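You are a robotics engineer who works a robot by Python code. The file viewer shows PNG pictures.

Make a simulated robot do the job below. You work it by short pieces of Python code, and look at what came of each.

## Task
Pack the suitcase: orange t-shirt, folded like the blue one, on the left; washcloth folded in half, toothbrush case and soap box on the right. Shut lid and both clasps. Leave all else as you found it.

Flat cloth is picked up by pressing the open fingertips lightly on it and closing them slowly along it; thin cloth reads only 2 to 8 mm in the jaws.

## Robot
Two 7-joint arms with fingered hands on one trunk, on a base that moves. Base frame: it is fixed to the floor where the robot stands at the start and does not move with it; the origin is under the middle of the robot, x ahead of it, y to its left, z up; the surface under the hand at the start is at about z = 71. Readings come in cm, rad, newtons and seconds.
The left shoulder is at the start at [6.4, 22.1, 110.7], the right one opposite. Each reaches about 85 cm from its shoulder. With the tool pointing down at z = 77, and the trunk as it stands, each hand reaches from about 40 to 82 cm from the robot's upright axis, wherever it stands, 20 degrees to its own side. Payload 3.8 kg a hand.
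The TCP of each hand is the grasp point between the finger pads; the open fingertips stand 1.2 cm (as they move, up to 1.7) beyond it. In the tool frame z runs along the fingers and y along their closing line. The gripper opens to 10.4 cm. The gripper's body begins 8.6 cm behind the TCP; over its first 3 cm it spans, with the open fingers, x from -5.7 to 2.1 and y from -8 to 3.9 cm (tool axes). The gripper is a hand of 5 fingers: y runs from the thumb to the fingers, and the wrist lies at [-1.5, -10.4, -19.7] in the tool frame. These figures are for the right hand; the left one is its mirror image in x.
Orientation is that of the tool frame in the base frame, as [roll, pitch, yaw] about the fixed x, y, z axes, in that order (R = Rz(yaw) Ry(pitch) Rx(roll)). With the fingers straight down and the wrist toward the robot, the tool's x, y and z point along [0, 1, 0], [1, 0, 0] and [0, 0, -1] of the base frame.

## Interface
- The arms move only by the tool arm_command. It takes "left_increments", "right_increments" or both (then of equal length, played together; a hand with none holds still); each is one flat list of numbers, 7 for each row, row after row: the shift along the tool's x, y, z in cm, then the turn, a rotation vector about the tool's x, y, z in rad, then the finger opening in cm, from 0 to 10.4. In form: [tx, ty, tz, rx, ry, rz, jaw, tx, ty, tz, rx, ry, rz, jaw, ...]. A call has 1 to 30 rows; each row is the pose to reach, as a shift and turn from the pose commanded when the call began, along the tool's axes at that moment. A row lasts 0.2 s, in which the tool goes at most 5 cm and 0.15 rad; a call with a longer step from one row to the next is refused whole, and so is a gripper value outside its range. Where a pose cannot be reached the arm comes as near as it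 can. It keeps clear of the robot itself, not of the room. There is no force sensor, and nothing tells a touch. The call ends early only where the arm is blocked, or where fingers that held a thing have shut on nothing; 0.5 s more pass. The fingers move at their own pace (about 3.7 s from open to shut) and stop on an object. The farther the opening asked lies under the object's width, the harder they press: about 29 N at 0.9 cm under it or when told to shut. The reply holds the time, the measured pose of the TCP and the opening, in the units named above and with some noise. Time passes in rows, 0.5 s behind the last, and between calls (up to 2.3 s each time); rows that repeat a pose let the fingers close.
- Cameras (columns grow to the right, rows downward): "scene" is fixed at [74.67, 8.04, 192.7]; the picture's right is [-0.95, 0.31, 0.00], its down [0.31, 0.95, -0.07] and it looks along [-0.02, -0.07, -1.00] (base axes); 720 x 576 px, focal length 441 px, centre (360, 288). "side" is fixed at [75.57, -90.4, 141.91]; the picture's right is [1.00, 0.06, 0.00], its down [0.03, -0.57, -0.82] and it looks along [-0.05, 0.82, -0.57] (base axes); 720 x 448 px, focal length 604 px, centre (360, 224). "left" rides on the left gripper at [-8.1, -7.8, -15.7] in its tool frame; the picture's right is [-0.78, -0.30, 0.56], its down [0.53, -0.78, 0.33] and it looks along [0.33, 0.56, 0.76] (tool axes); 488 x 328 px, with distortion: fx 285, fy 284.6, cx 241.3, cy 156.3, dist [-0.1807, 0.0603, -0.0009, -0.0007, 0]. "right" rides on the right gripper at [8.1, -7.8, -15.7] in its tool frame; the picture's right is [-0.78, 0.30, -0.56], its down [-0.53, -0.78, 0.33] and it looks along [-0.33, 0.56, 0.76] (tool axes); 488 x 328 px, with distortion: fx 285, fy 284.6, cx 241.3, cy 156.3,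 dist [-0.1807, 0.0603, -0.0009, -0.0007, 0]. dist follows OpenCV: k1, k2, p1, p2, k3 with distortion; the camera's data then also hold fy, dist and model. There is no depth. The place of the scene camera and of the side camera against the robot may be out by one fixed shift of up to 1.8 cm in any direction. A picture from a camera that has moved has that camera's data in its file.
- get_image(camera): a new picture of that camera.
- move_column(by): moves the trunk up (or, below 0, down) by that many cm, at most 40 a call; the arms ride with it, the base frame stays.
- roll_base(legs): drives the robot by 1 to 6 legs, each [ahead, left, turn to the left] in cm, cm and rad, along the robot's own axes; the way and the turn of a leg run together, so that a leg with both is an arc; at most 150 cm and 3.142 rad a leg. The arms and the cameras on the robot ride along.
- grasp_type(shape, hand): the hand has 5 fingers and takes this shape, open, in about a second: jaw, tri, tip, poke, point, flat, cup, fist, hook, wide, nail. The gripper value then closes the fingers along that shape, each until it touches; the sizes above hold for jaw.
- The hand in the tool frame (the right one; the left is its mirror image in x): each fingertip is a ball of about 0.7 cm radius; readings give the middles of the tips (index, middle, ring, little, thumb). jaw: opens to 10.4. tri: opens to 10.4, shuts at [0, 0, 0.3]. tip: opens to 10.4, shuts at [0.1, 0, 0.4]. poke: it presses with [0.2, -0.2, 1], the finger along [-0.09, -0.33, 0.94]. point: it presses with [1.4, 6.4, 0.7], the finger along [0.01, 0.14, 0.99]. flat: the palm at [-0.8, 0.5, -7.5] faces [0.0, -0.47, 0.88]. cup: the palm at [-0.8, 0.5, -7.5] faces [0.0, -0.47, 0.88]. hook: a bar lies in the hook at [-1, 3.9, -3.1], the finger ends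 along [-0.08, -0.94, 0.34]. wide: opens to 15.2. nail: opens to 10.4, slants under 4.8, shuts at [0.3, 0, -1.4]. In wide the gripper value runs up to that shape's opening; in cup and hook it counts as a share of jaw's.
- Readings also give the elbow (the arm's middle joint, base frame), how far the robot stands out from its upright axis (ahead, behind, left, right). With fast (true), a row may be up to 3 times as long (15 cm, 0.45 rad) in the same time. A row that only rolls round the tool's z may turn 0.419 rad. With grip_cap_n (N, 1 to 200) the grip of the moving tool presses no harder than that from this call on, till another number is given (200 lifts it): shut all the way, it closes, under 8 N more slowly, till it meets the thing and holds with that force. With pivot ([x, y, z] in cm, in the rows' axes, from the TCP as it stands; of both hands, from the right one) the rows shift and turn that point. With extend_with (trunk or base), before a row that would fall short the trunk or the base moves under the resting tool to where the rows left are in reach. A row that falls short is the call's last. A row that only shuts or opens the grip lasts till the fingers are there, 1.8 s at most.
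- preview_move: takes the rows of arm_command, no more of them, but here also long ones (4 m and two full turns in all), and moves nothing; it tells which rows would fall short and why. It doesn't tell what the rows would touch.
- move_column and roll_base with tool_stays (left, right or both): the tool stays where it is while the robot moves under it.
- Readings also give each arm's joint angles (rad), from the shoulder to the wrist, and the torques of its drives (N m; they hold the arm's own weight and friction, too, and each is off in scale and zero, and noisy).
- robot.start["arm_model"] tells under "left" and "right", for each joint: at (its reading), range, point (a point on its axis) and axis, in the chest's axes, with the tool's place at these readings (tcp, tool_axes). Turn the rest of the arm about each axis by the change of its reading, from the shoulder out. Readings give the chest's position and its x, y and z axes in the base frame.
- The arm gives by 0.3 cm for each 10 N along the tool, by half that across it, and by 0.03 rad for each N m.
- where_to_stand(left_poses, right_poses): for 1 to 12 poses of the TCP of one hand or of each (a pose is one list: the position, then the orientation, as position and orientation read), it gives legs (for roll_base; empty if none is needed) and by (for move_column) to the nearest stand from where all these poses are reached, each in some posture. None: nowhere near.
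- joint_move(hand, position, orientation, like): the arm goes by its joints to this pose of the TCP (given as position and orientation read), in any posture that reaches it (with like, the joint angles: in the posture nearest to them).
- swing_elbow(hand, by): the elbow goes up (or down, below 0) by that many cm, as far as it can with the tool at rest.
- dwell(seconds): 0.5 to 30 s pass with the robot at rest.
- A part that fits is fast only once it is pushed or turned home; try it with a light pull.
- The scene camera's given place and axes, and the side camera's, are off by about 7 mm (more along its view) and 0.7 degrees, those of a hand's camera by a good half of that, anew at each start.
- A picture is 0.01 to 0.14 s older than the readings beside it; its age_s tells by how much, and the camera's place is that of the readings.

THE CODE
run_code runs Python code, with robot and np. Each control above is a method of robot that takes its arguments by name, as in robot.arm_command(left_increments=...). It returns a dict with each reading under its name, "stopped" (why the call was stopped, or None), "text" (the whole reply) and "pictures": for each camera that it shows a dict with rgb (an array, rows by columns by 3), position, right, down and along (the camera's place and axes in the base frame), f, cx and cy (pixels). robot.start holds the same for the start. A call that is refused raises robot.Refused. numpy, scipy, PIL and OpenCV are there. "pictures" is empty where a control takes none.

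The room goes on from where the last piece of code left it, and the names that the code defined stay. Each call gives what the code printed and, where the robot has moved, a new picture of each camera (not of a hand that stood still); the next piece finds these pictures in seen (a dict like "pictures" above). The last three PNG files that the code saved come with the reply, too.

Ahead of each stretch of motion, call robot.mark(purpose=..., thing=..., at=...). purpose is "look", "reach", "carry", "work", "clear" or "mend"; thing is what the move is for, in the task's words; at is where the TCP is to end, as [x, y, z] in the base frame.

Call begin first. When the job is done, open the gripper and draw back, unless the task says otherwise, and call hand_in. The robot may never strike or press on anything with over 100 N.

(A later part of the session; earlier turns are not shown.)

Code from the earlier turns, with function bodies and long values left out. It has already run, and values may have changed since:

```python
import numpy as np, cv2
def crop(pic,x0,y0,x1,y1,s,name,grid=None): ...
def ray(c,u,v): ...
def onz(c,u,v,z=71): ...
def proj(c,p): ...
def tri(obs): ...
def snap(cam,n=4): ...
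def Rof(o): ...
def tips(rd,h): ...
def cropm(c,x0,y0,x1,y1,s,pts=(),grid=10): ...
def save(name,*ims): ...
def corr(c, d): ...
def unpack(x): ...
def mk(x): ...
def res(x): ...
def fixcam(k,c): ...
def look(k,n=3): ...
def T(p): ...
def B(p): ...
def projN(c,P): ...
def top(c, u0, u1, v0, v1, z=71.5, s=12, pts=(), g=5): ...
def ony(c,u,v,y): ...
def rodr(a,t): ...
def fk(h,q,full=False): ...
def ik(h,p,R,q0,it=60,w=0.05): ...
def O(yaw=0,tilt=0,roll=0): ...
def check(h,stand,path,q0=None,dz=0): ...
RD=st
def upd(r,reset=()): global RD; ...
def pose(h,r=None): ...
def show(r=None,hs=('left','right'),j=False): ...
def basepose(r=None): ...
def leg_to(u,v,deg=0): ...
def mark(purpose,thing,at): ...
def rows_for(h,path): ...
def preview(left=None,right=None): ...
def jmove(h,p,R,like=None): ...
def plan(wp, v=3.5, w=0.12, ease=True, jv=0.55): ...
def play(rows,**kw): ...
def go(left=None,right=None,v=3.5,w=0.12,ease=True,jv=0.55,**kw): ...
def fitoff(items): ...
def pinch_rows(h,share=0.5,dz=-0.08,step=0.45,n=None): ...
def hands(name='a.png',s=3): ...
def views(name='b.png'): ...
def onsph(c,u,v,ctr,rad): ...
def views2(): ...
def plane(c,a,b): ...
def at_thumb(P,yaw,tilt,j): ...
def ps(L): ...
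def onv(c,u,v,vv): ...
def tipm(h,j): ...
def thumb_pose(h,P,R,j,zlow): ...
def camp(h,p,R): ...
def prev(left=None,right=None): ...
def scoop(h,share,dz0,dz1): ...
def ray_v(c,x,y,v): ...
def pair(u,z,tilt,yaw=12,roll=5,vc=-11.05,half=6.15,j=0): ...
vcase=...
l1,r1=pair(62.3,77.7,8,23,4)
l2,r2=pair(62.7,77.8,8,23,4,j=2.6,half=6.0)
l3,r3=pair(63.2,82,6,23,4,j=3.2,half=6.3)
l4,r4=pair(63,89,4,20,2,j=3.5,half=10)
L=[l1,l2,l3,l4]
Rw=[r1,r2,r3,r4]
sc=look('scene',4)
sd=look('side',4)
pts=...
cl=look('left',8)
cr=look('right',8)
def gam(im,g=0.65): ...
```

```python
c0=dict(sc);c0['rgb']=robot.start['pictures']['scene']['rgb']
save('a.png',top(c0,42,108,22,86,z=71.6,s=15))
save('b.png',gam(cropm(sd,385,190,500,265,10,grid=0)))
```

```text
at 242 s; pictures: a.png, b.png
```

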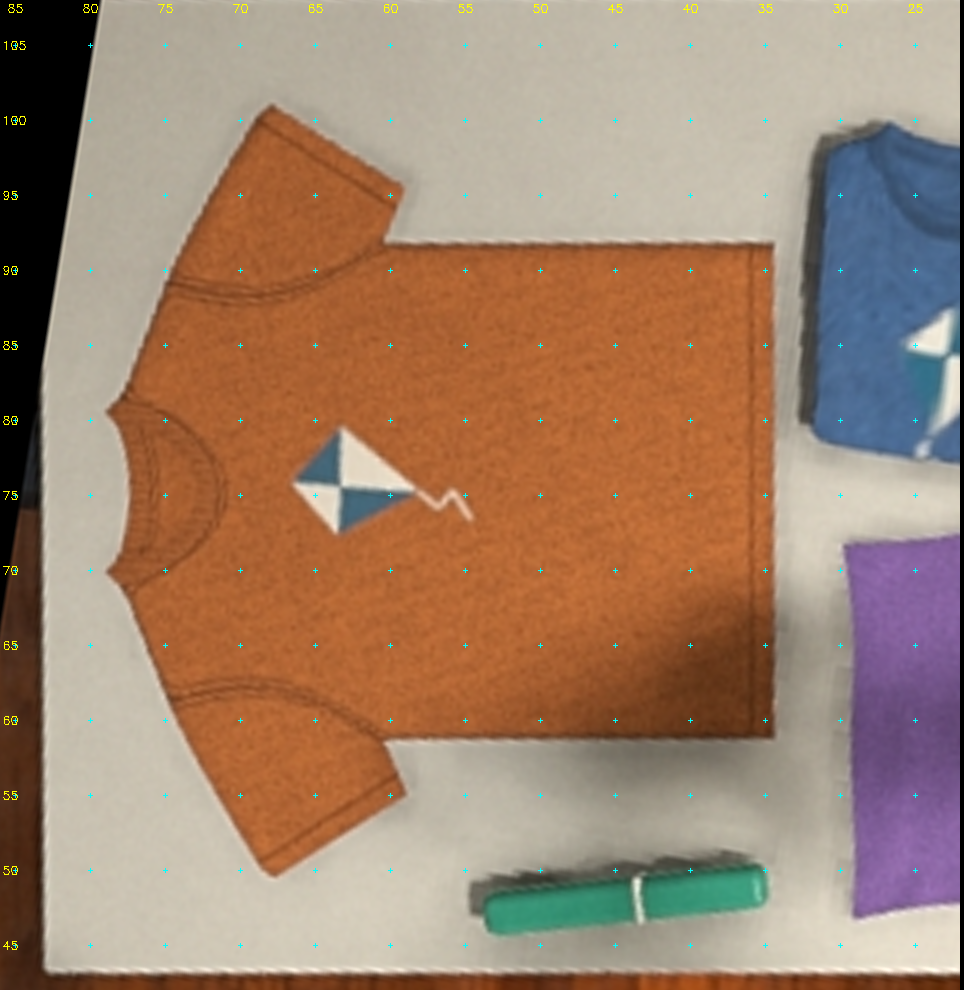

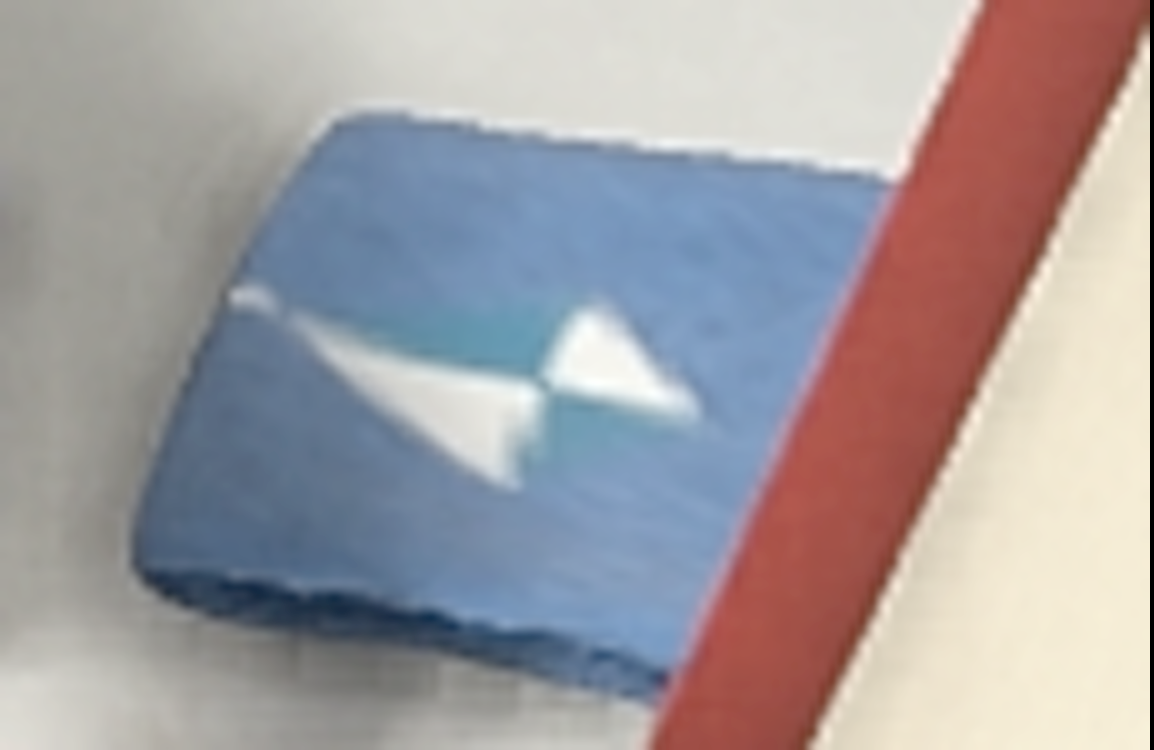

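```python
def thumb_at(h,P,R,j): return (np.array(P,float)-R@tipm(h,j)[4],R,j)
Rt=O(-4,38,-8)
hv=thumb_at('right',(73.8,-20.3,78.2),Rt,9.0)
print(hv[0],(hv[0]+tipm('right',9)@Rt.T).round(1),camp('right',hv[0],Rt))
L=[((57,9,87),O(-55,2,0),3.6),((50.3,16.5,79),O(-88,0,0),3.6)]
Rw=[((71,-21,88),O(8,22,-2),6.5),hv]
c=top(sc,42,78,0,34,z=71.5,s=24);save('c.png',c)
ok=prev(L,Rw)
for p,R in [((50.3,16.5,72),O(-88,0,0)),((52,14,88),O(-88,0,0)),((63,-20,88),O(-88,0,0)),((63.4,-35.5,74.5),O(-88,20,0))]:
    pass
check('left',(18.3,-5.1,0),[((57,9,87),O(-55,2,0)),((50.3,16.5,72),O(-88,0,0)),((52,14,90),O(-88,0,0)),((63,-20,88),O(-88,0,0)),((63.4,-35.5,74.5),O(-88,20,0))],np.array(RD['left_joint angles']))
check('right',(18.3,-5.1,0),[((68,-5,88),O(50,2,0)),((68.3,16.5,72.5),O(88,0,0)),((70,14,90),O(88,0,0)),((81,-20,88),O(88,0,0)),((81.4,-35.5,75),O(88,-20,-10))],np.array(RD['right_joint angles']))
```

```text
[ 77.72 -20.54  81.62] [[ 82.2 -20.3  84.4]
 [ 81.9 -22.   84.6]
 [ 81.4 -23.6  85.1]
 [ 80.6 -24.8  86.4]
 [ 73.8 -20.3  78.2]] [63.44 -9.31 88.18]
every row is in reach
l [57.  9. 87.] err 0.0 0.00 [ 1.54  1.4  -1.51  2.42  1.38 -0.82  0.08] elbow [ 32.  45. 109.]
l [50.3 16.5 72. ] err 0.0 0.00 [ 1.15  1.47 -1.58  2.17  1.81 -0.72 -1.16] elbow [ 29.  46. 107.]
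l [52. 14. 90.] err 0.0 0.00 [ 1.41  1.55 -1.26  2.35  2.01 -1.09 -0.85] elbow [ 28.  46. 110.]
l [ 63. -20.  88.] err 0.0 0.00 [ 1.5   0.24 -1.37  1.59  1.48 -1.08 -0.26] elbow [ 53.  21. 104.]
l [ 63.4 -35.5  74.5] err 0.0 0.00 [ 1.13 -0.17 -1.35  0.98  1.52 -0.62 -0.78] elbow [48.  9. 95.]
r [68. -5. 88.] err 0.0 0.00 [ 1.36  0.69 -1.23  1.96  1.09 -1.11  0.36] elbow [ 47. -44. 102.]
r [68.3 16.5 72.5] err 0.0 0.00 [ 1.26 -0.15 -1.37  0.87  1.42 -0.92 -0.69] elbow [ 50. -20.  98.]
r [70. 14. 90.] err 0.0 0.00 [ 1.53 -0.02 -1.26  1.12  1.52 -1.17 -0.5 ] elbow [ 53. -24. 105.]
r [ 81. -20.  88.] err 0.0 0.00 [ 1.47  0.52 -1.08  0.97  1.76 -1.45 -1.17] elbow [ 51. -39. 104.]
r [ 81.4 -35.5  75. ] err 0.0 0.00 [ 1.32  0.69 -1.18  0.98  1.5  -1.25 -1.43] elbow [ 47. -44. 101.]
at 242 s; pictures: scene, side, c.png
```

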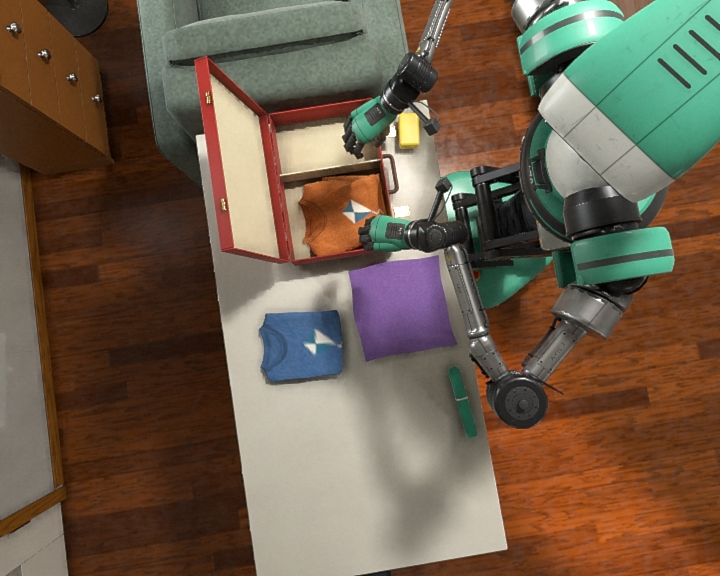

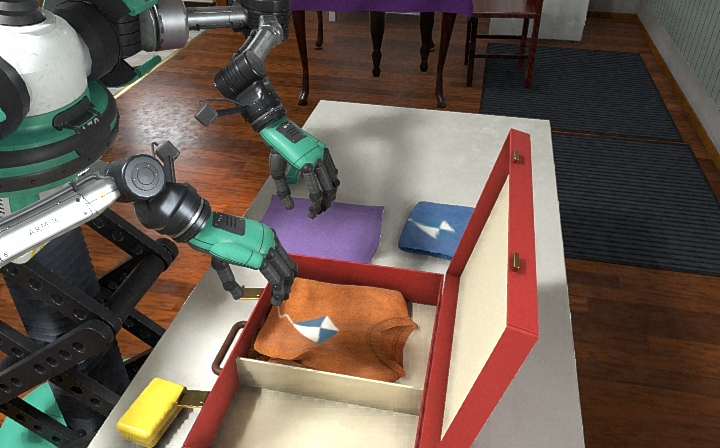

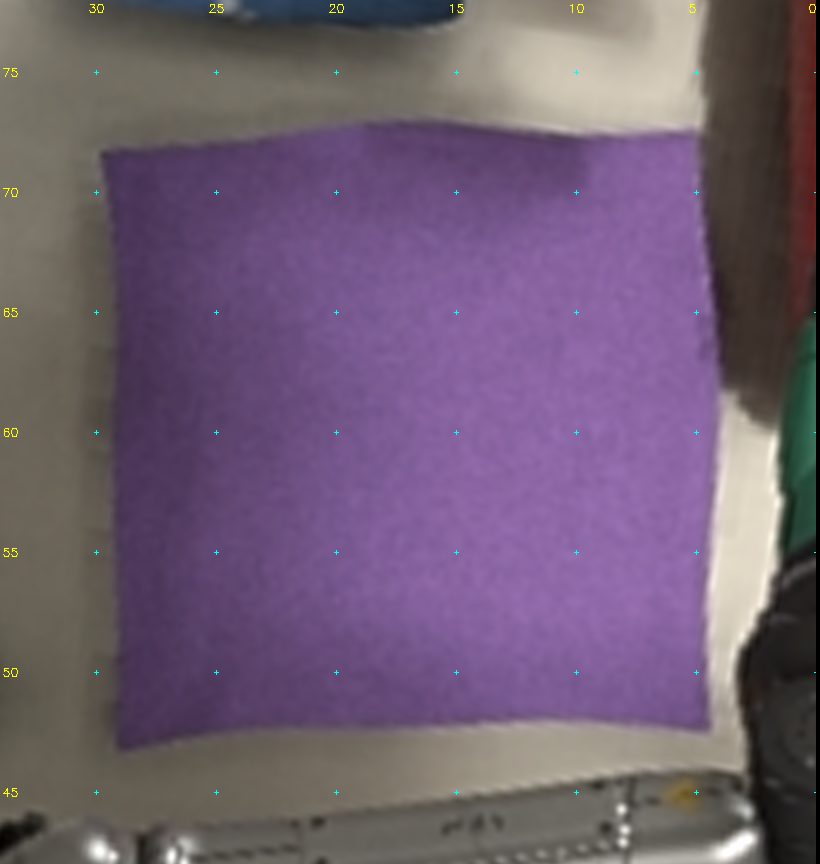

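```python
L=[((57,9,87),O(-55,2,0),3.8),((50.8,16.5,78),O(-88,0,0),4.0)]
mark('reach','orange t-shirt',hv[0])
r=go(L,Rw,v=3);show()
def tipdrop(h,z,idx=(4,)):
    t=tips(RD,h).copy();t[:,2]=z;return list(t[list(idx)])
sd=look('side',2);cl=look('left',2);cr=look('right',3);sc=look('scene',2)
save('a.png',cropm(cl,100,0,488,328,1.8,grid=0,pts=tipdrop('left',71.6,(0,1,2,4))),cropm(cr,0,0,388,328,1.8,grid=0,pts=tipdrop('right',73.3)))
save('b.png',cropm(sd,280,250,480,420,5,grid=0,pts=list(tips(RD,'right'))))
save('c.png',gam(top(cr,62,88,-28,-8,z=73.3,s=32,pts=[T(tips(RD,'right')[4])])))
print(T(tips(RD,'right')[4]))
```

```text
t 244.9 stopped None
left [50.79 16.47 78.01] dev [-0.01 -0.03  0.01] rot dev 0.003 grip 4.06
right [ 77.69 -20.6   81.64] dev [-0.03 -0.06  0.02] rot dev 0.004 grip 9.13
[ 73.65 -20.39  78.09]
at 245 s; pictures: scene, right, left, side, a.png, b.png, c.png
```

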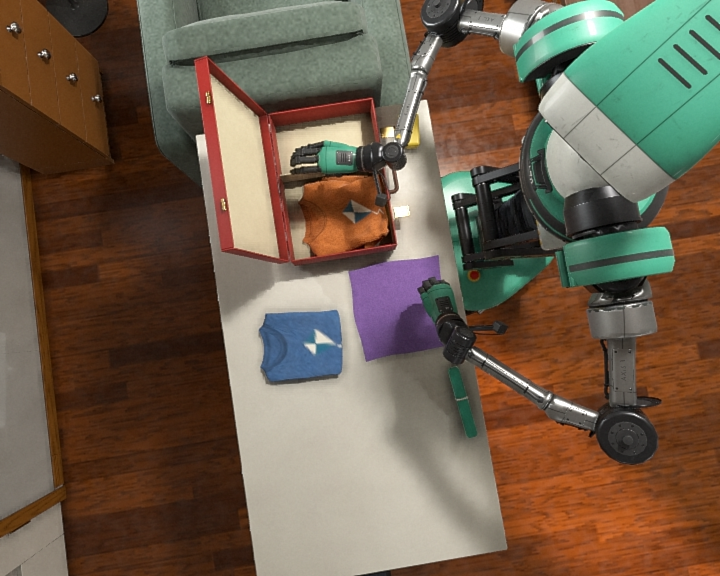

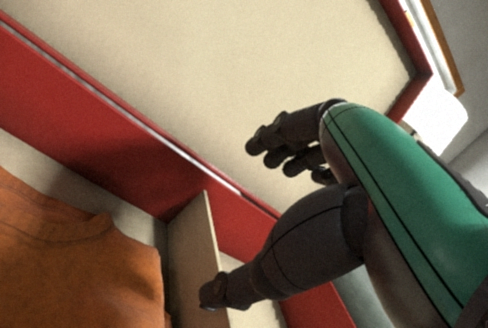

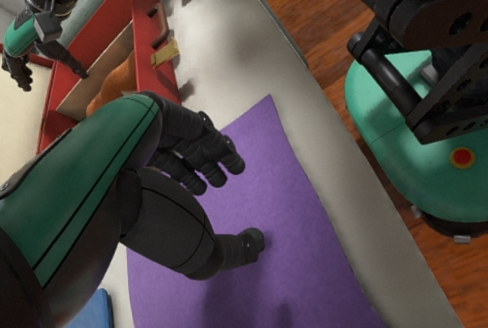

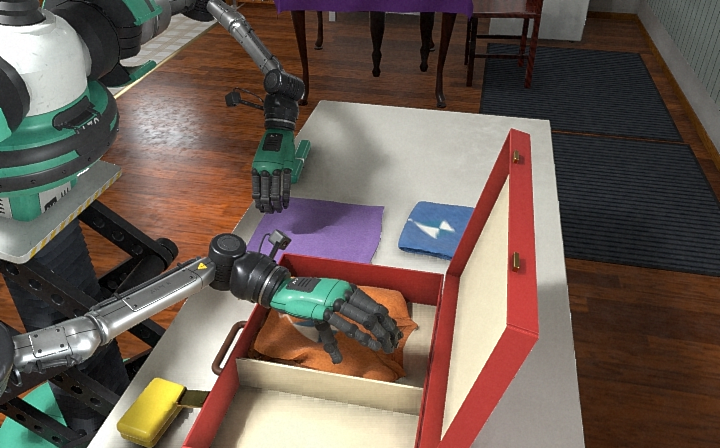

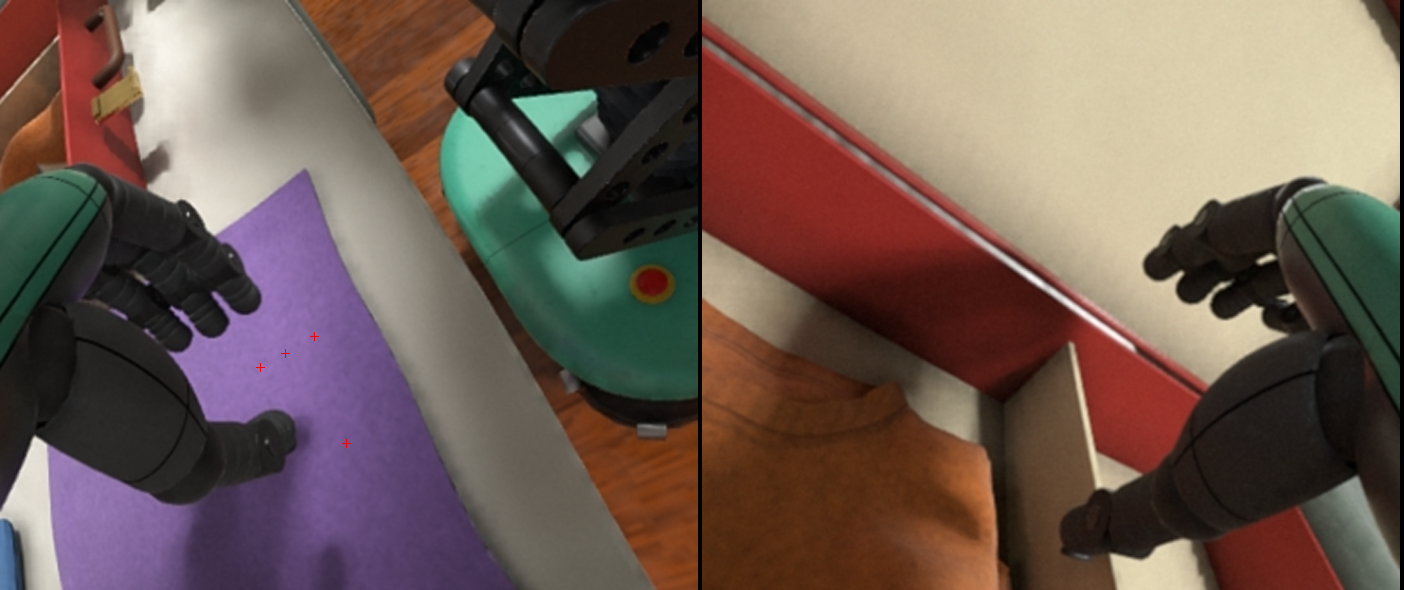

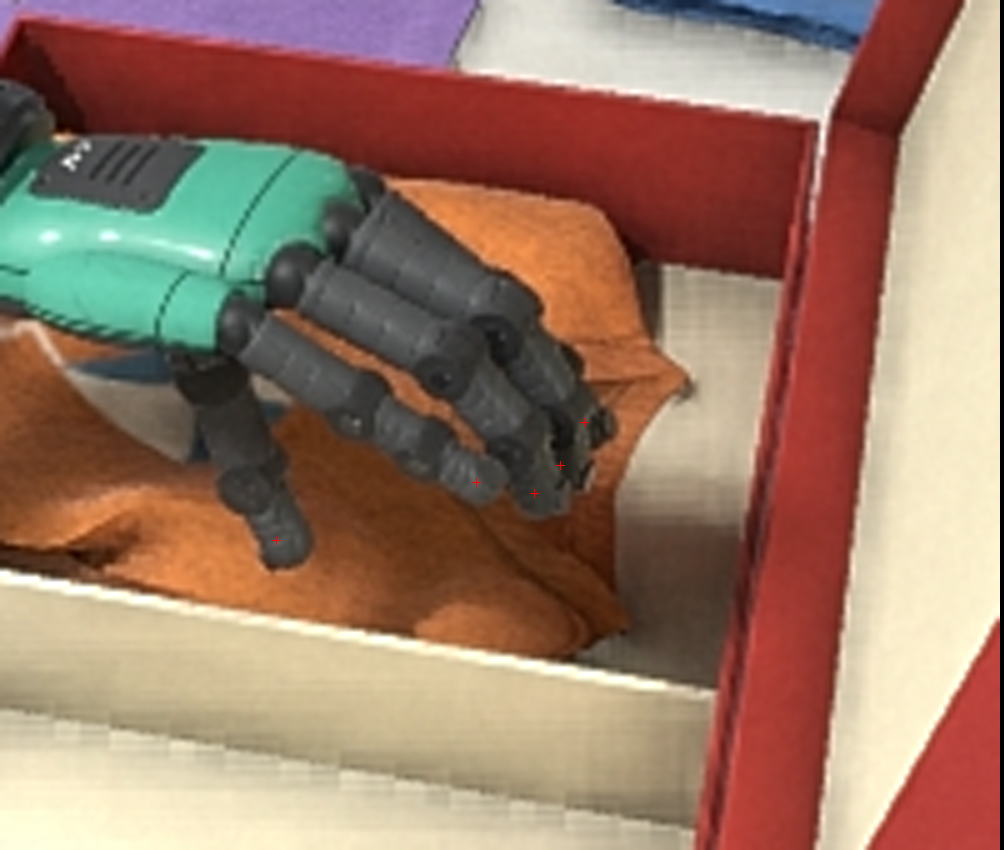

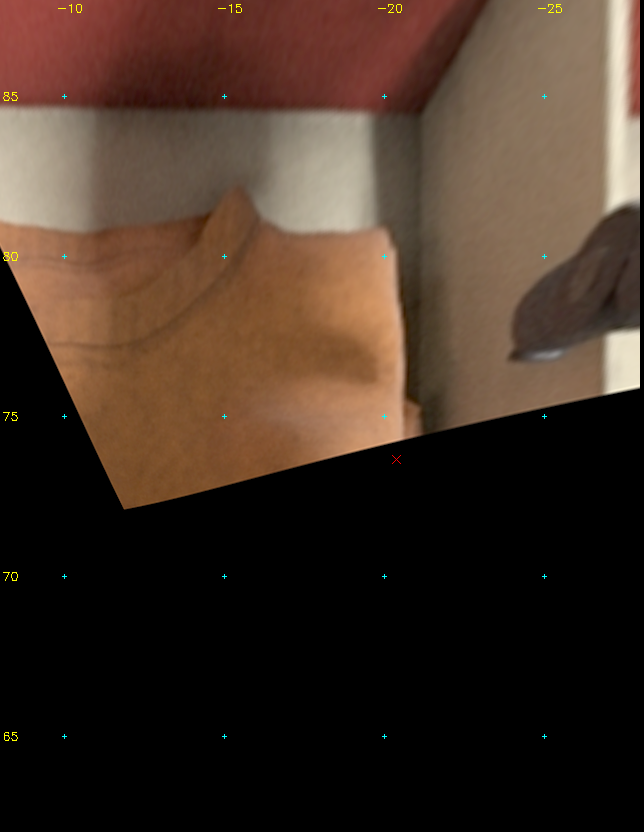

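```python
tq=np.array(RD['right_joint torques'])
w1=thumb_at('right',(74.3,-20.85,74.6),Rt,9.0);w2=thumb_at('right',(74.3,-20.85,73.1),Rt,9.0)
mark('work','orange t-shirt',w2[0])
r=go(None,[w1,w2],v=[1.5,0.6]);show(hs=('right',));print(np.array(RD['right_joint torques'])-tq,RD['right_fingertips'][4])
cr=look('right',3);sd=look('side',2)
save('a.png',gam(cropm(cr,80,150,340,328,4,grid=0)))
save('b.png',cropm(sd,280,280,480,420,5,grid=0))
```

```text
t 246.7 stopped None
right [ 78.23 -21.1   76.61] dev [ 0.01 -0.02  0.09] rot dev 0.006 grip 8.97
[-0.02  0.26 -0.53  0.21  0.26 -0.1  -0.03] [0.07, -5.23, 0.33]
at 247 s; pictures: scene, right, side, a.png, b.png
```

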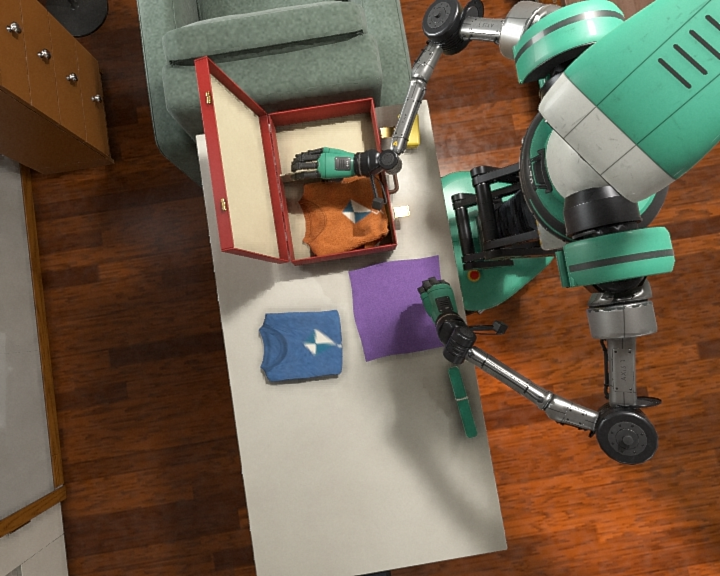

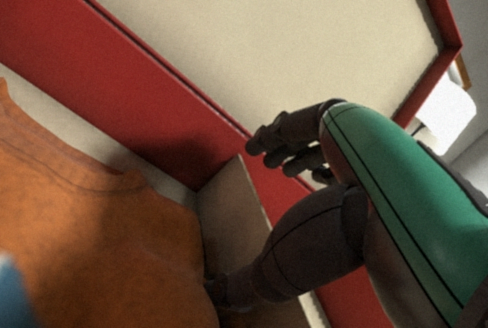

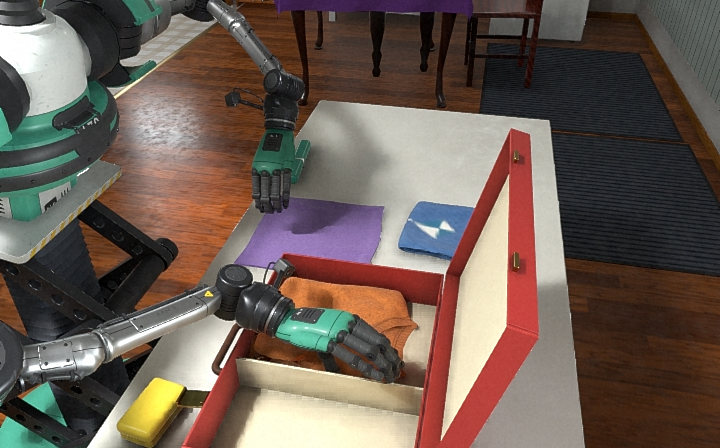

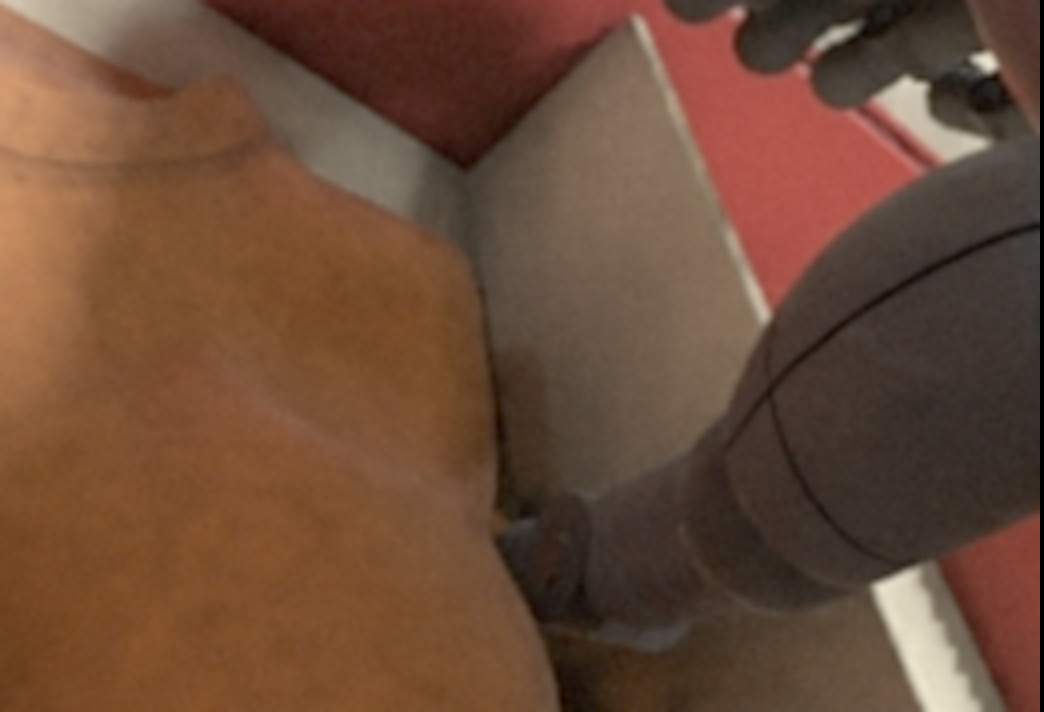

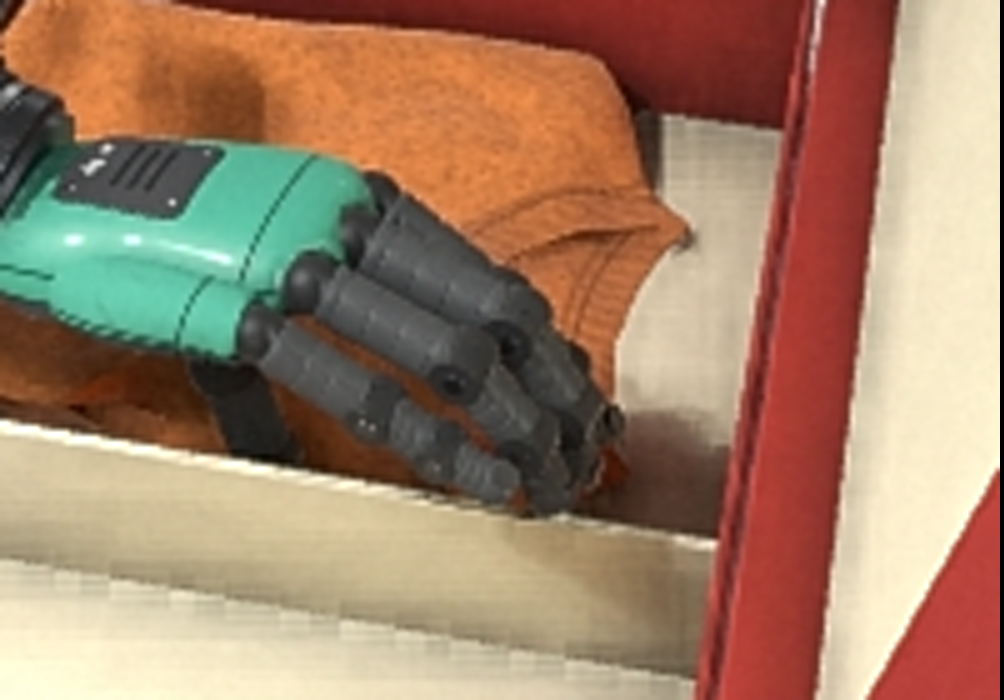

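```python
ws=[thumb_at('right',P,Rt,9.0) for P in [(74.4,-20.75,72.8),(76.2,-18.7,72.8),(76.0,-19.3,73.7),(75.6,-20.3,75.5),(74.5,-20,80)]]
mark('work','orange t-shirt',ws[1][0])
r=go(None,ws,v=[0.4,0.7,0.8,1.2,2]);show(hs=('right',))
W=[((73,-8,90),O(40,12,-2),5.5),((69,9,87),O(78,2,0),4.0),((68.9,17.4,79),O(92,0,0),4.0)]
ok=prev(None,W)
cr=look('right',3);sd=look('side',2);sc=look('scene',3)
save('a.png',gam(cropm(cr,0,100,340,328,3,grid=0)))
save('b.png',cropm(sd,240,260,480,420,4.5,grid=0));save('c.png',top(sc,55,88,-25,3,z=74,s=24))
```

```text
t 249.4 stopped None
right [ 78.41 -20.26  83.5 ] dev [-0.01 -0.03  0.08] rot dev 0.004 grip 9.05
every row is in reach
at 249 s; pictures: scene, right, side, a.png, b.png, c.png
```

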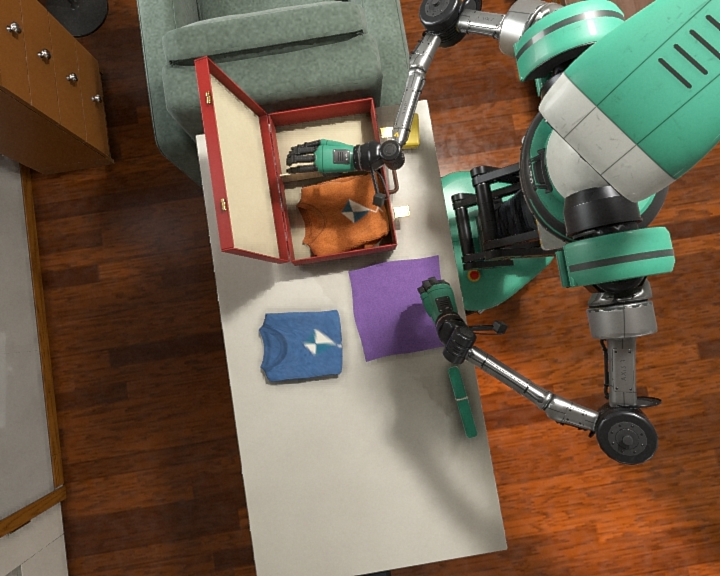

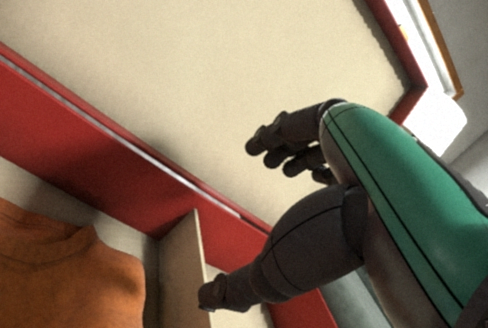

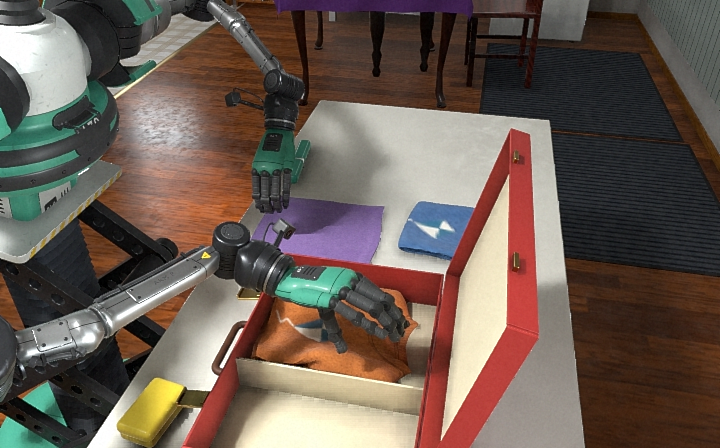

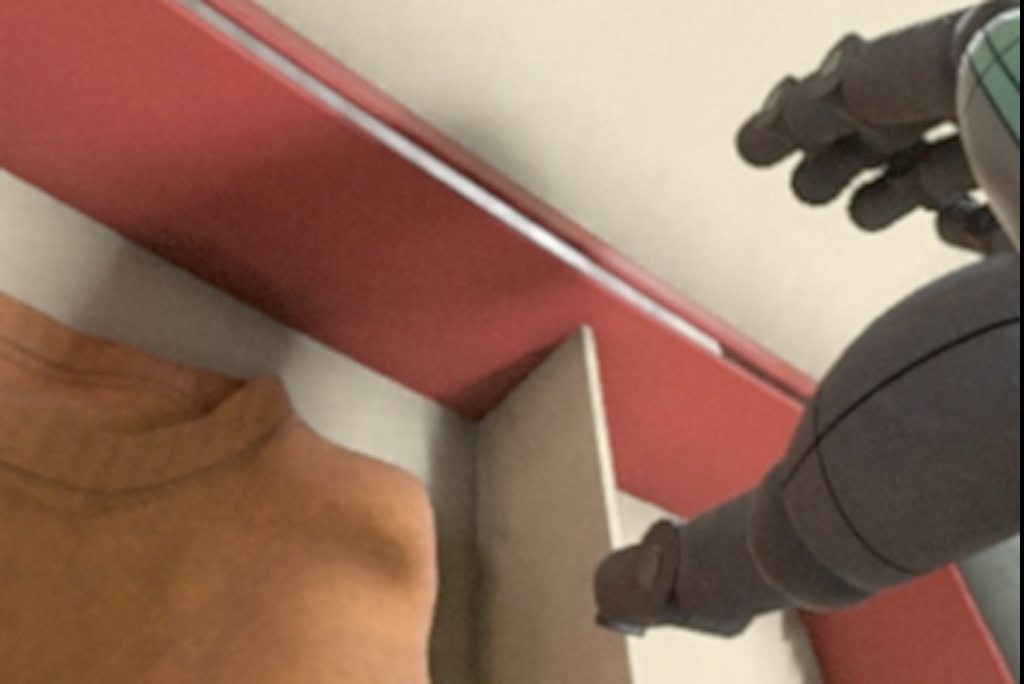

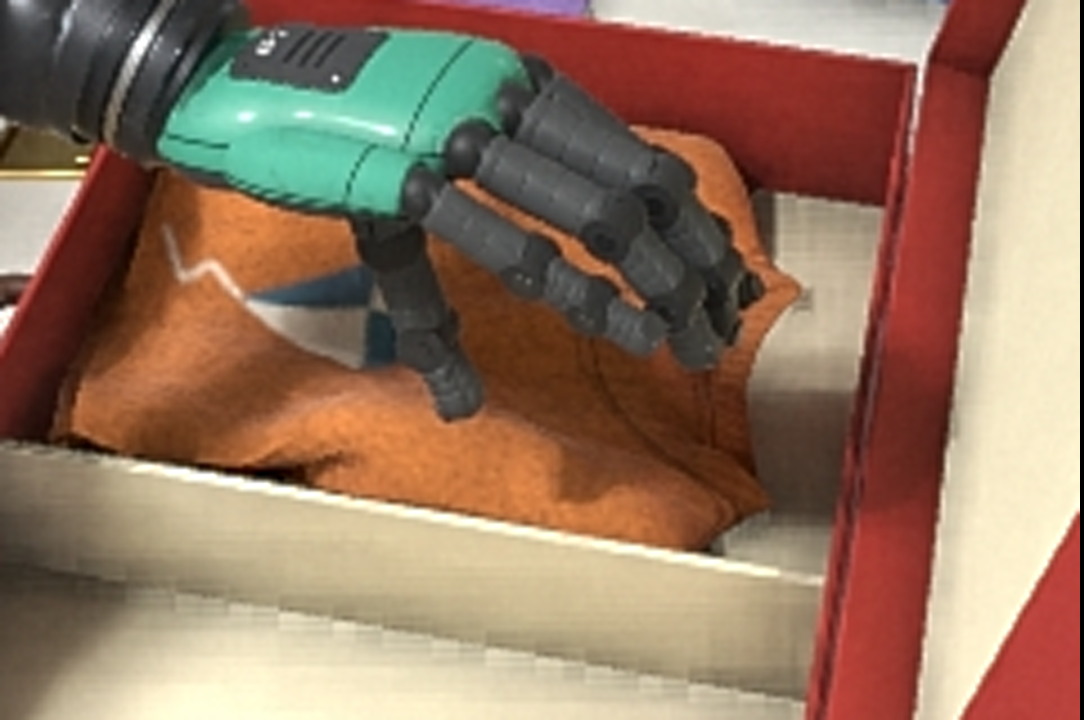

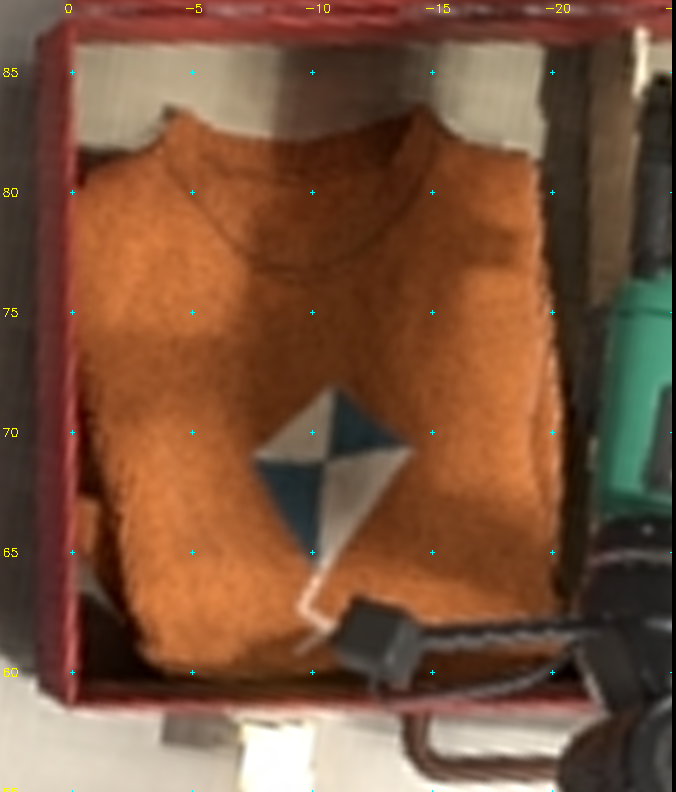

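```python
W=[((73,-8,89),O(40,12,-2),5.5),((69.3,9,85),O(78,2,0),4.0),((68.9,17.4,78.5),O(92,0,0),4.0)]
mark('reach','washcloth',W[-1][0])
r=go(None,W,v=3.5);show(j=True)
sd=look('side',2);cl=look('left',3);cr=look('right',3);sc=look('scene',3)
tl=[T(p) for p in tips(RD,'left')];tr=[T(p) for p in tips(RD,'right')]
print(np.round(tl,2),np.round(tr,2))
save('a.png',top(cl,42,78,0,34,z=71.5,s=19,pts=tl),top(cr,42,78,0,34,z=71.5,s=19,pts=tr))
save('b.png',cropm(sd,220,130,420,280,5,grid=0,pts=list(tips(RD,'right'))+list(tips(RD,'left'))))
save('c.png',cropm(sc,330,240,480,380,6,grid=0,pts=list(tips(RD,'right'))+list(tips(RD,'left'))))
```

```text
t 253.7 stopped None
left [50.8  16.45 78.03] dev [ 0.   -0.05  0.03] rot dev 0.003 grip 4.06
   q [1.447, 1.569, -1.712, 2.269, 1.869, -0.829, -1.096] tq [6.85, 2.17, 5.29, 1.22, 0.64, 0.49, 0.0] 
   tips [[-0.58, 2.65, 0.48], [1.19, 2.73, 0.45], [2.77, 2.77, 0.05], [4.16, 2.84, -1.22], [0.01, -2.72, 0.19]] elbow [ 27.8   46.06 109.5 ]
right [68.85 17.37 78.61] dev [-0.05 -0.03  0.11] rot dev 0.004 grip 3.98
   q [1.429, -0.19, -1.452, 0.836, 1.635, -0.97, -0.747] tq [16.8, -3.42, 5.83, 0.93, 0.68, 0.89, 0.05] 
   tips [[0.58, 2.74, 0.44], [-1.06, 2.65, 0.42], [-2.75, 2.8, 0.18], [-4.36, 3.03, -1.13], [-0.04, -2.76, 0.31]] elbow [ 50.96 -19.2  102.1 ]
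[[50.32 13.78 77.55]
 [52.09 13.77 77.58]
 [53.67 13.78 77.99]
 [55.06 13.76 79.26]
 [50.71 19.17 77.84]] [[68.17 20.09 78.18]
 [69.82 20.06 78.2 ]
 [71.5  20.27 78.45]
 [73.1  20.55 79.76]
 [68.99 14.62 78.29]]
at 254 s; pictures: scene, right, side, a.png, b.png, c.png
```

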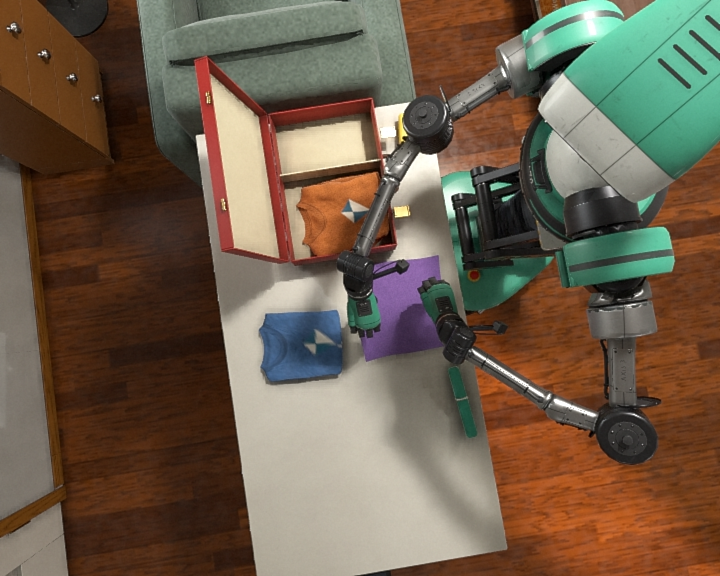

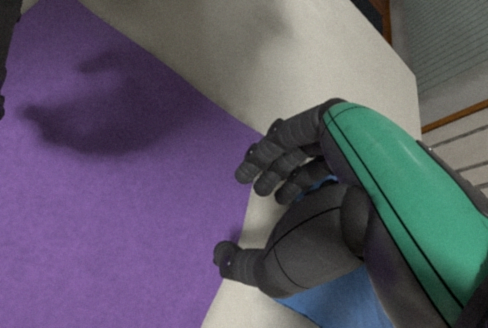

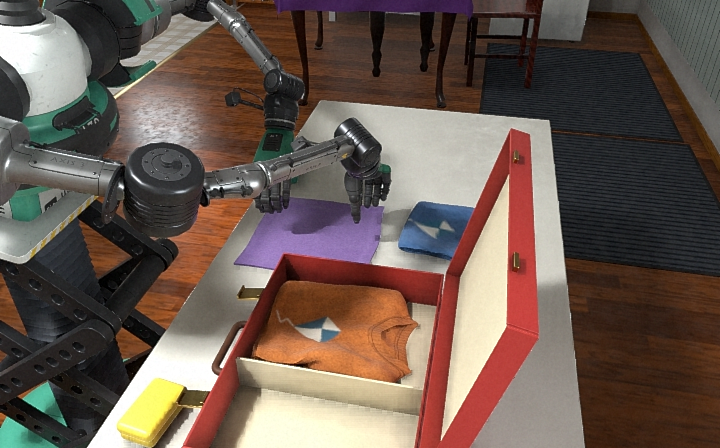

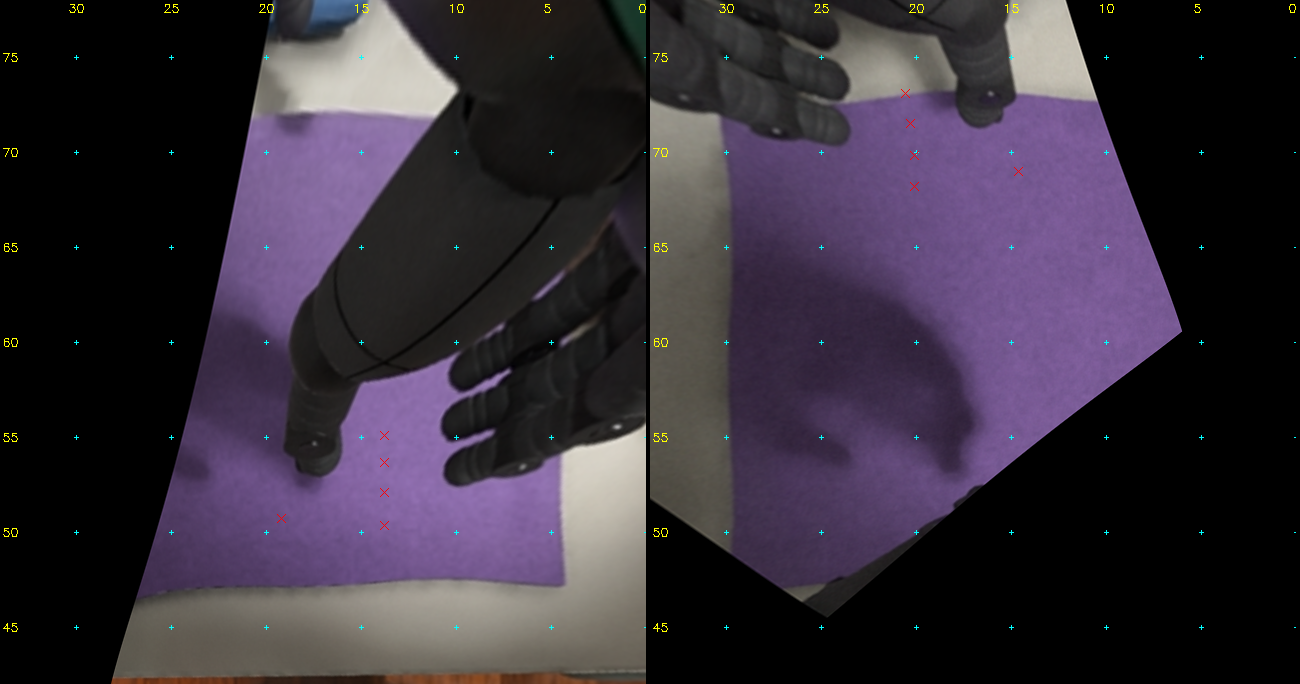

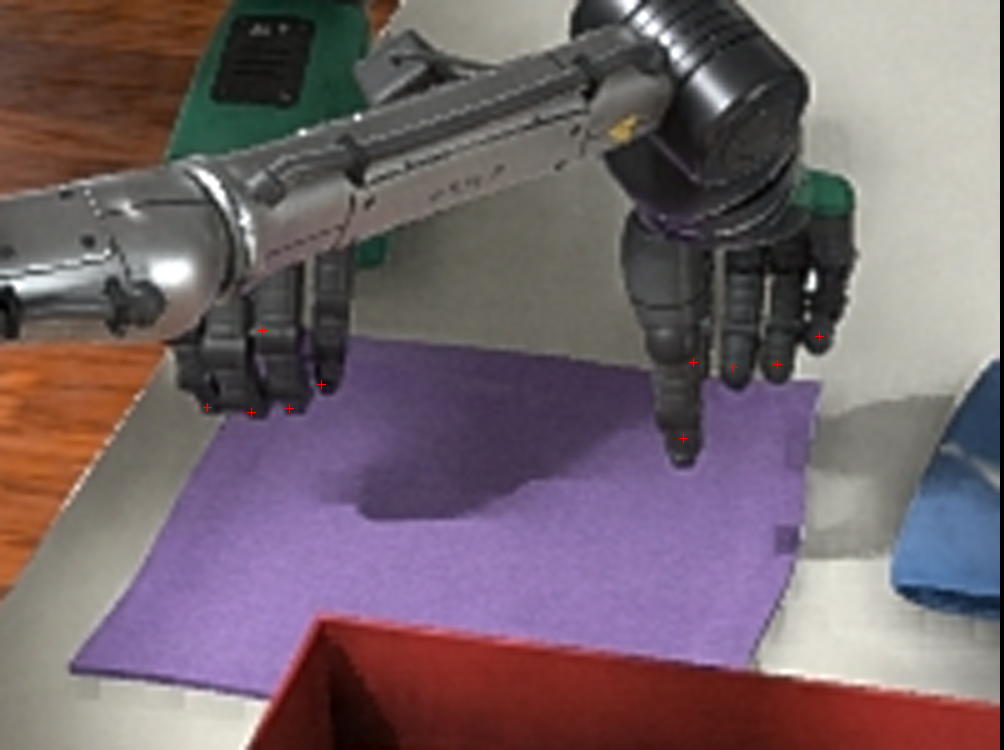

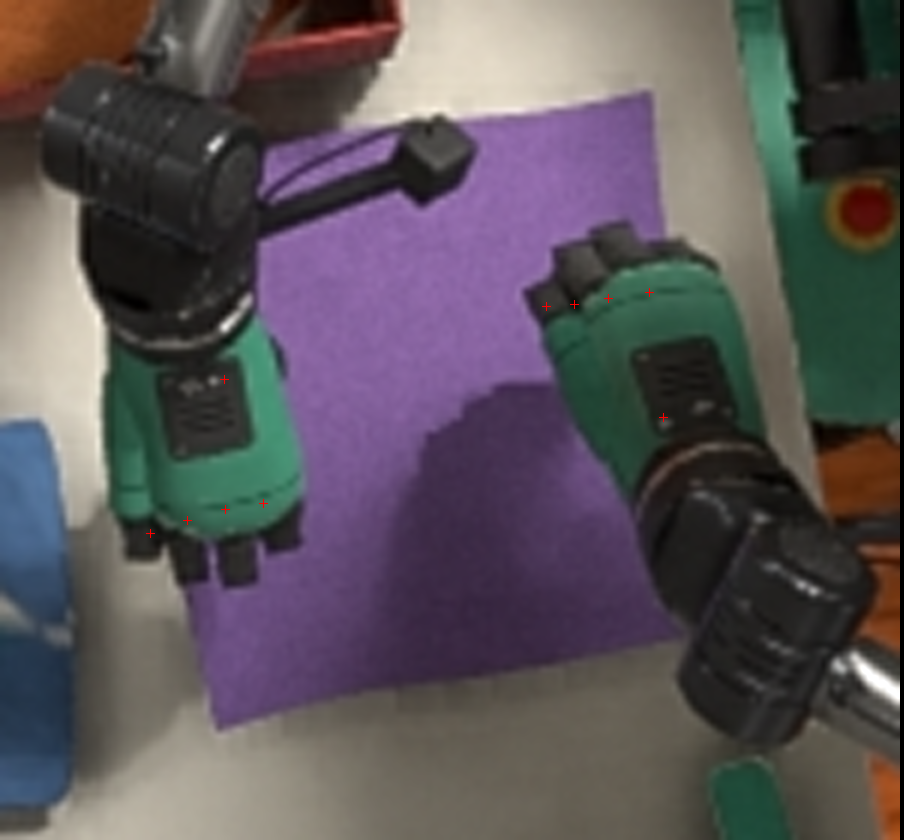

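```python
tq0={h:np.array(RD[h+'_joint torques']) for h in ('left','right')}
Rl=O(-88.5,2,0);Rr=O(91.5,2,0)
mark('reach','washcloth',(68.9,17.35,72.7))
r=go([((50.5,16.25,73.3),Rl,4.0),((50.5,16.25,72.0),Rl,4.0)],[((68.9,17.35,74.0),Rr,4.0),((68.9,17.35,72.7),Rr,4.0)],v=[1.8,0.45]);show()
for h in ('left','right'): print(h,np.array(RD[h+'_joint torques'])-tq0[h],np.array(RD[h+'_fingertips']).tolist())
sd=look('side',2);cl=look('left',2);cr=look('right',2)
save('a.png',gam(cropm(cl,140,100,340,300,3.4,grid=0)),gam(cropm(cr,148,100,348,300,3.4,grid=0)))
save('b.png',cropm(sd,230,170,400,270,6,grid=0))
```

```text
t 255.5 stopped None
left [50.54 16.22 72.11] dev [ 0.04 -0.03  0.11] rot dev 0.007 grip 4.06
right [68.85 17.34 72.88] dev [-0.05 -0.01  0.18] rot dev 0.001 grip 4.02
left [-0.74  0.75 -0.55  0.   -0.52 -0.21  0.02] [[-0.58, 2.65, 0.48], [1.19, 2.73, 0.45], [2.77, 2.77, 0.05], [4.16, 2.84, -1.22], [0.05, -2.73, 0.35]]
right [-1.22 -1.22 -1.27  0.4  -0.04 -0.31  0.  ] [[0.58, 2.74, 0.44], [-1.06, 2.65, 0.42], [-2.75, 2.8, 0.18], [-4.36, 3.03, -1.13], [-0.04, -2.76, 0.31]]
at 256 s; pictures: scene, right, left, side, a.png, b.png
```

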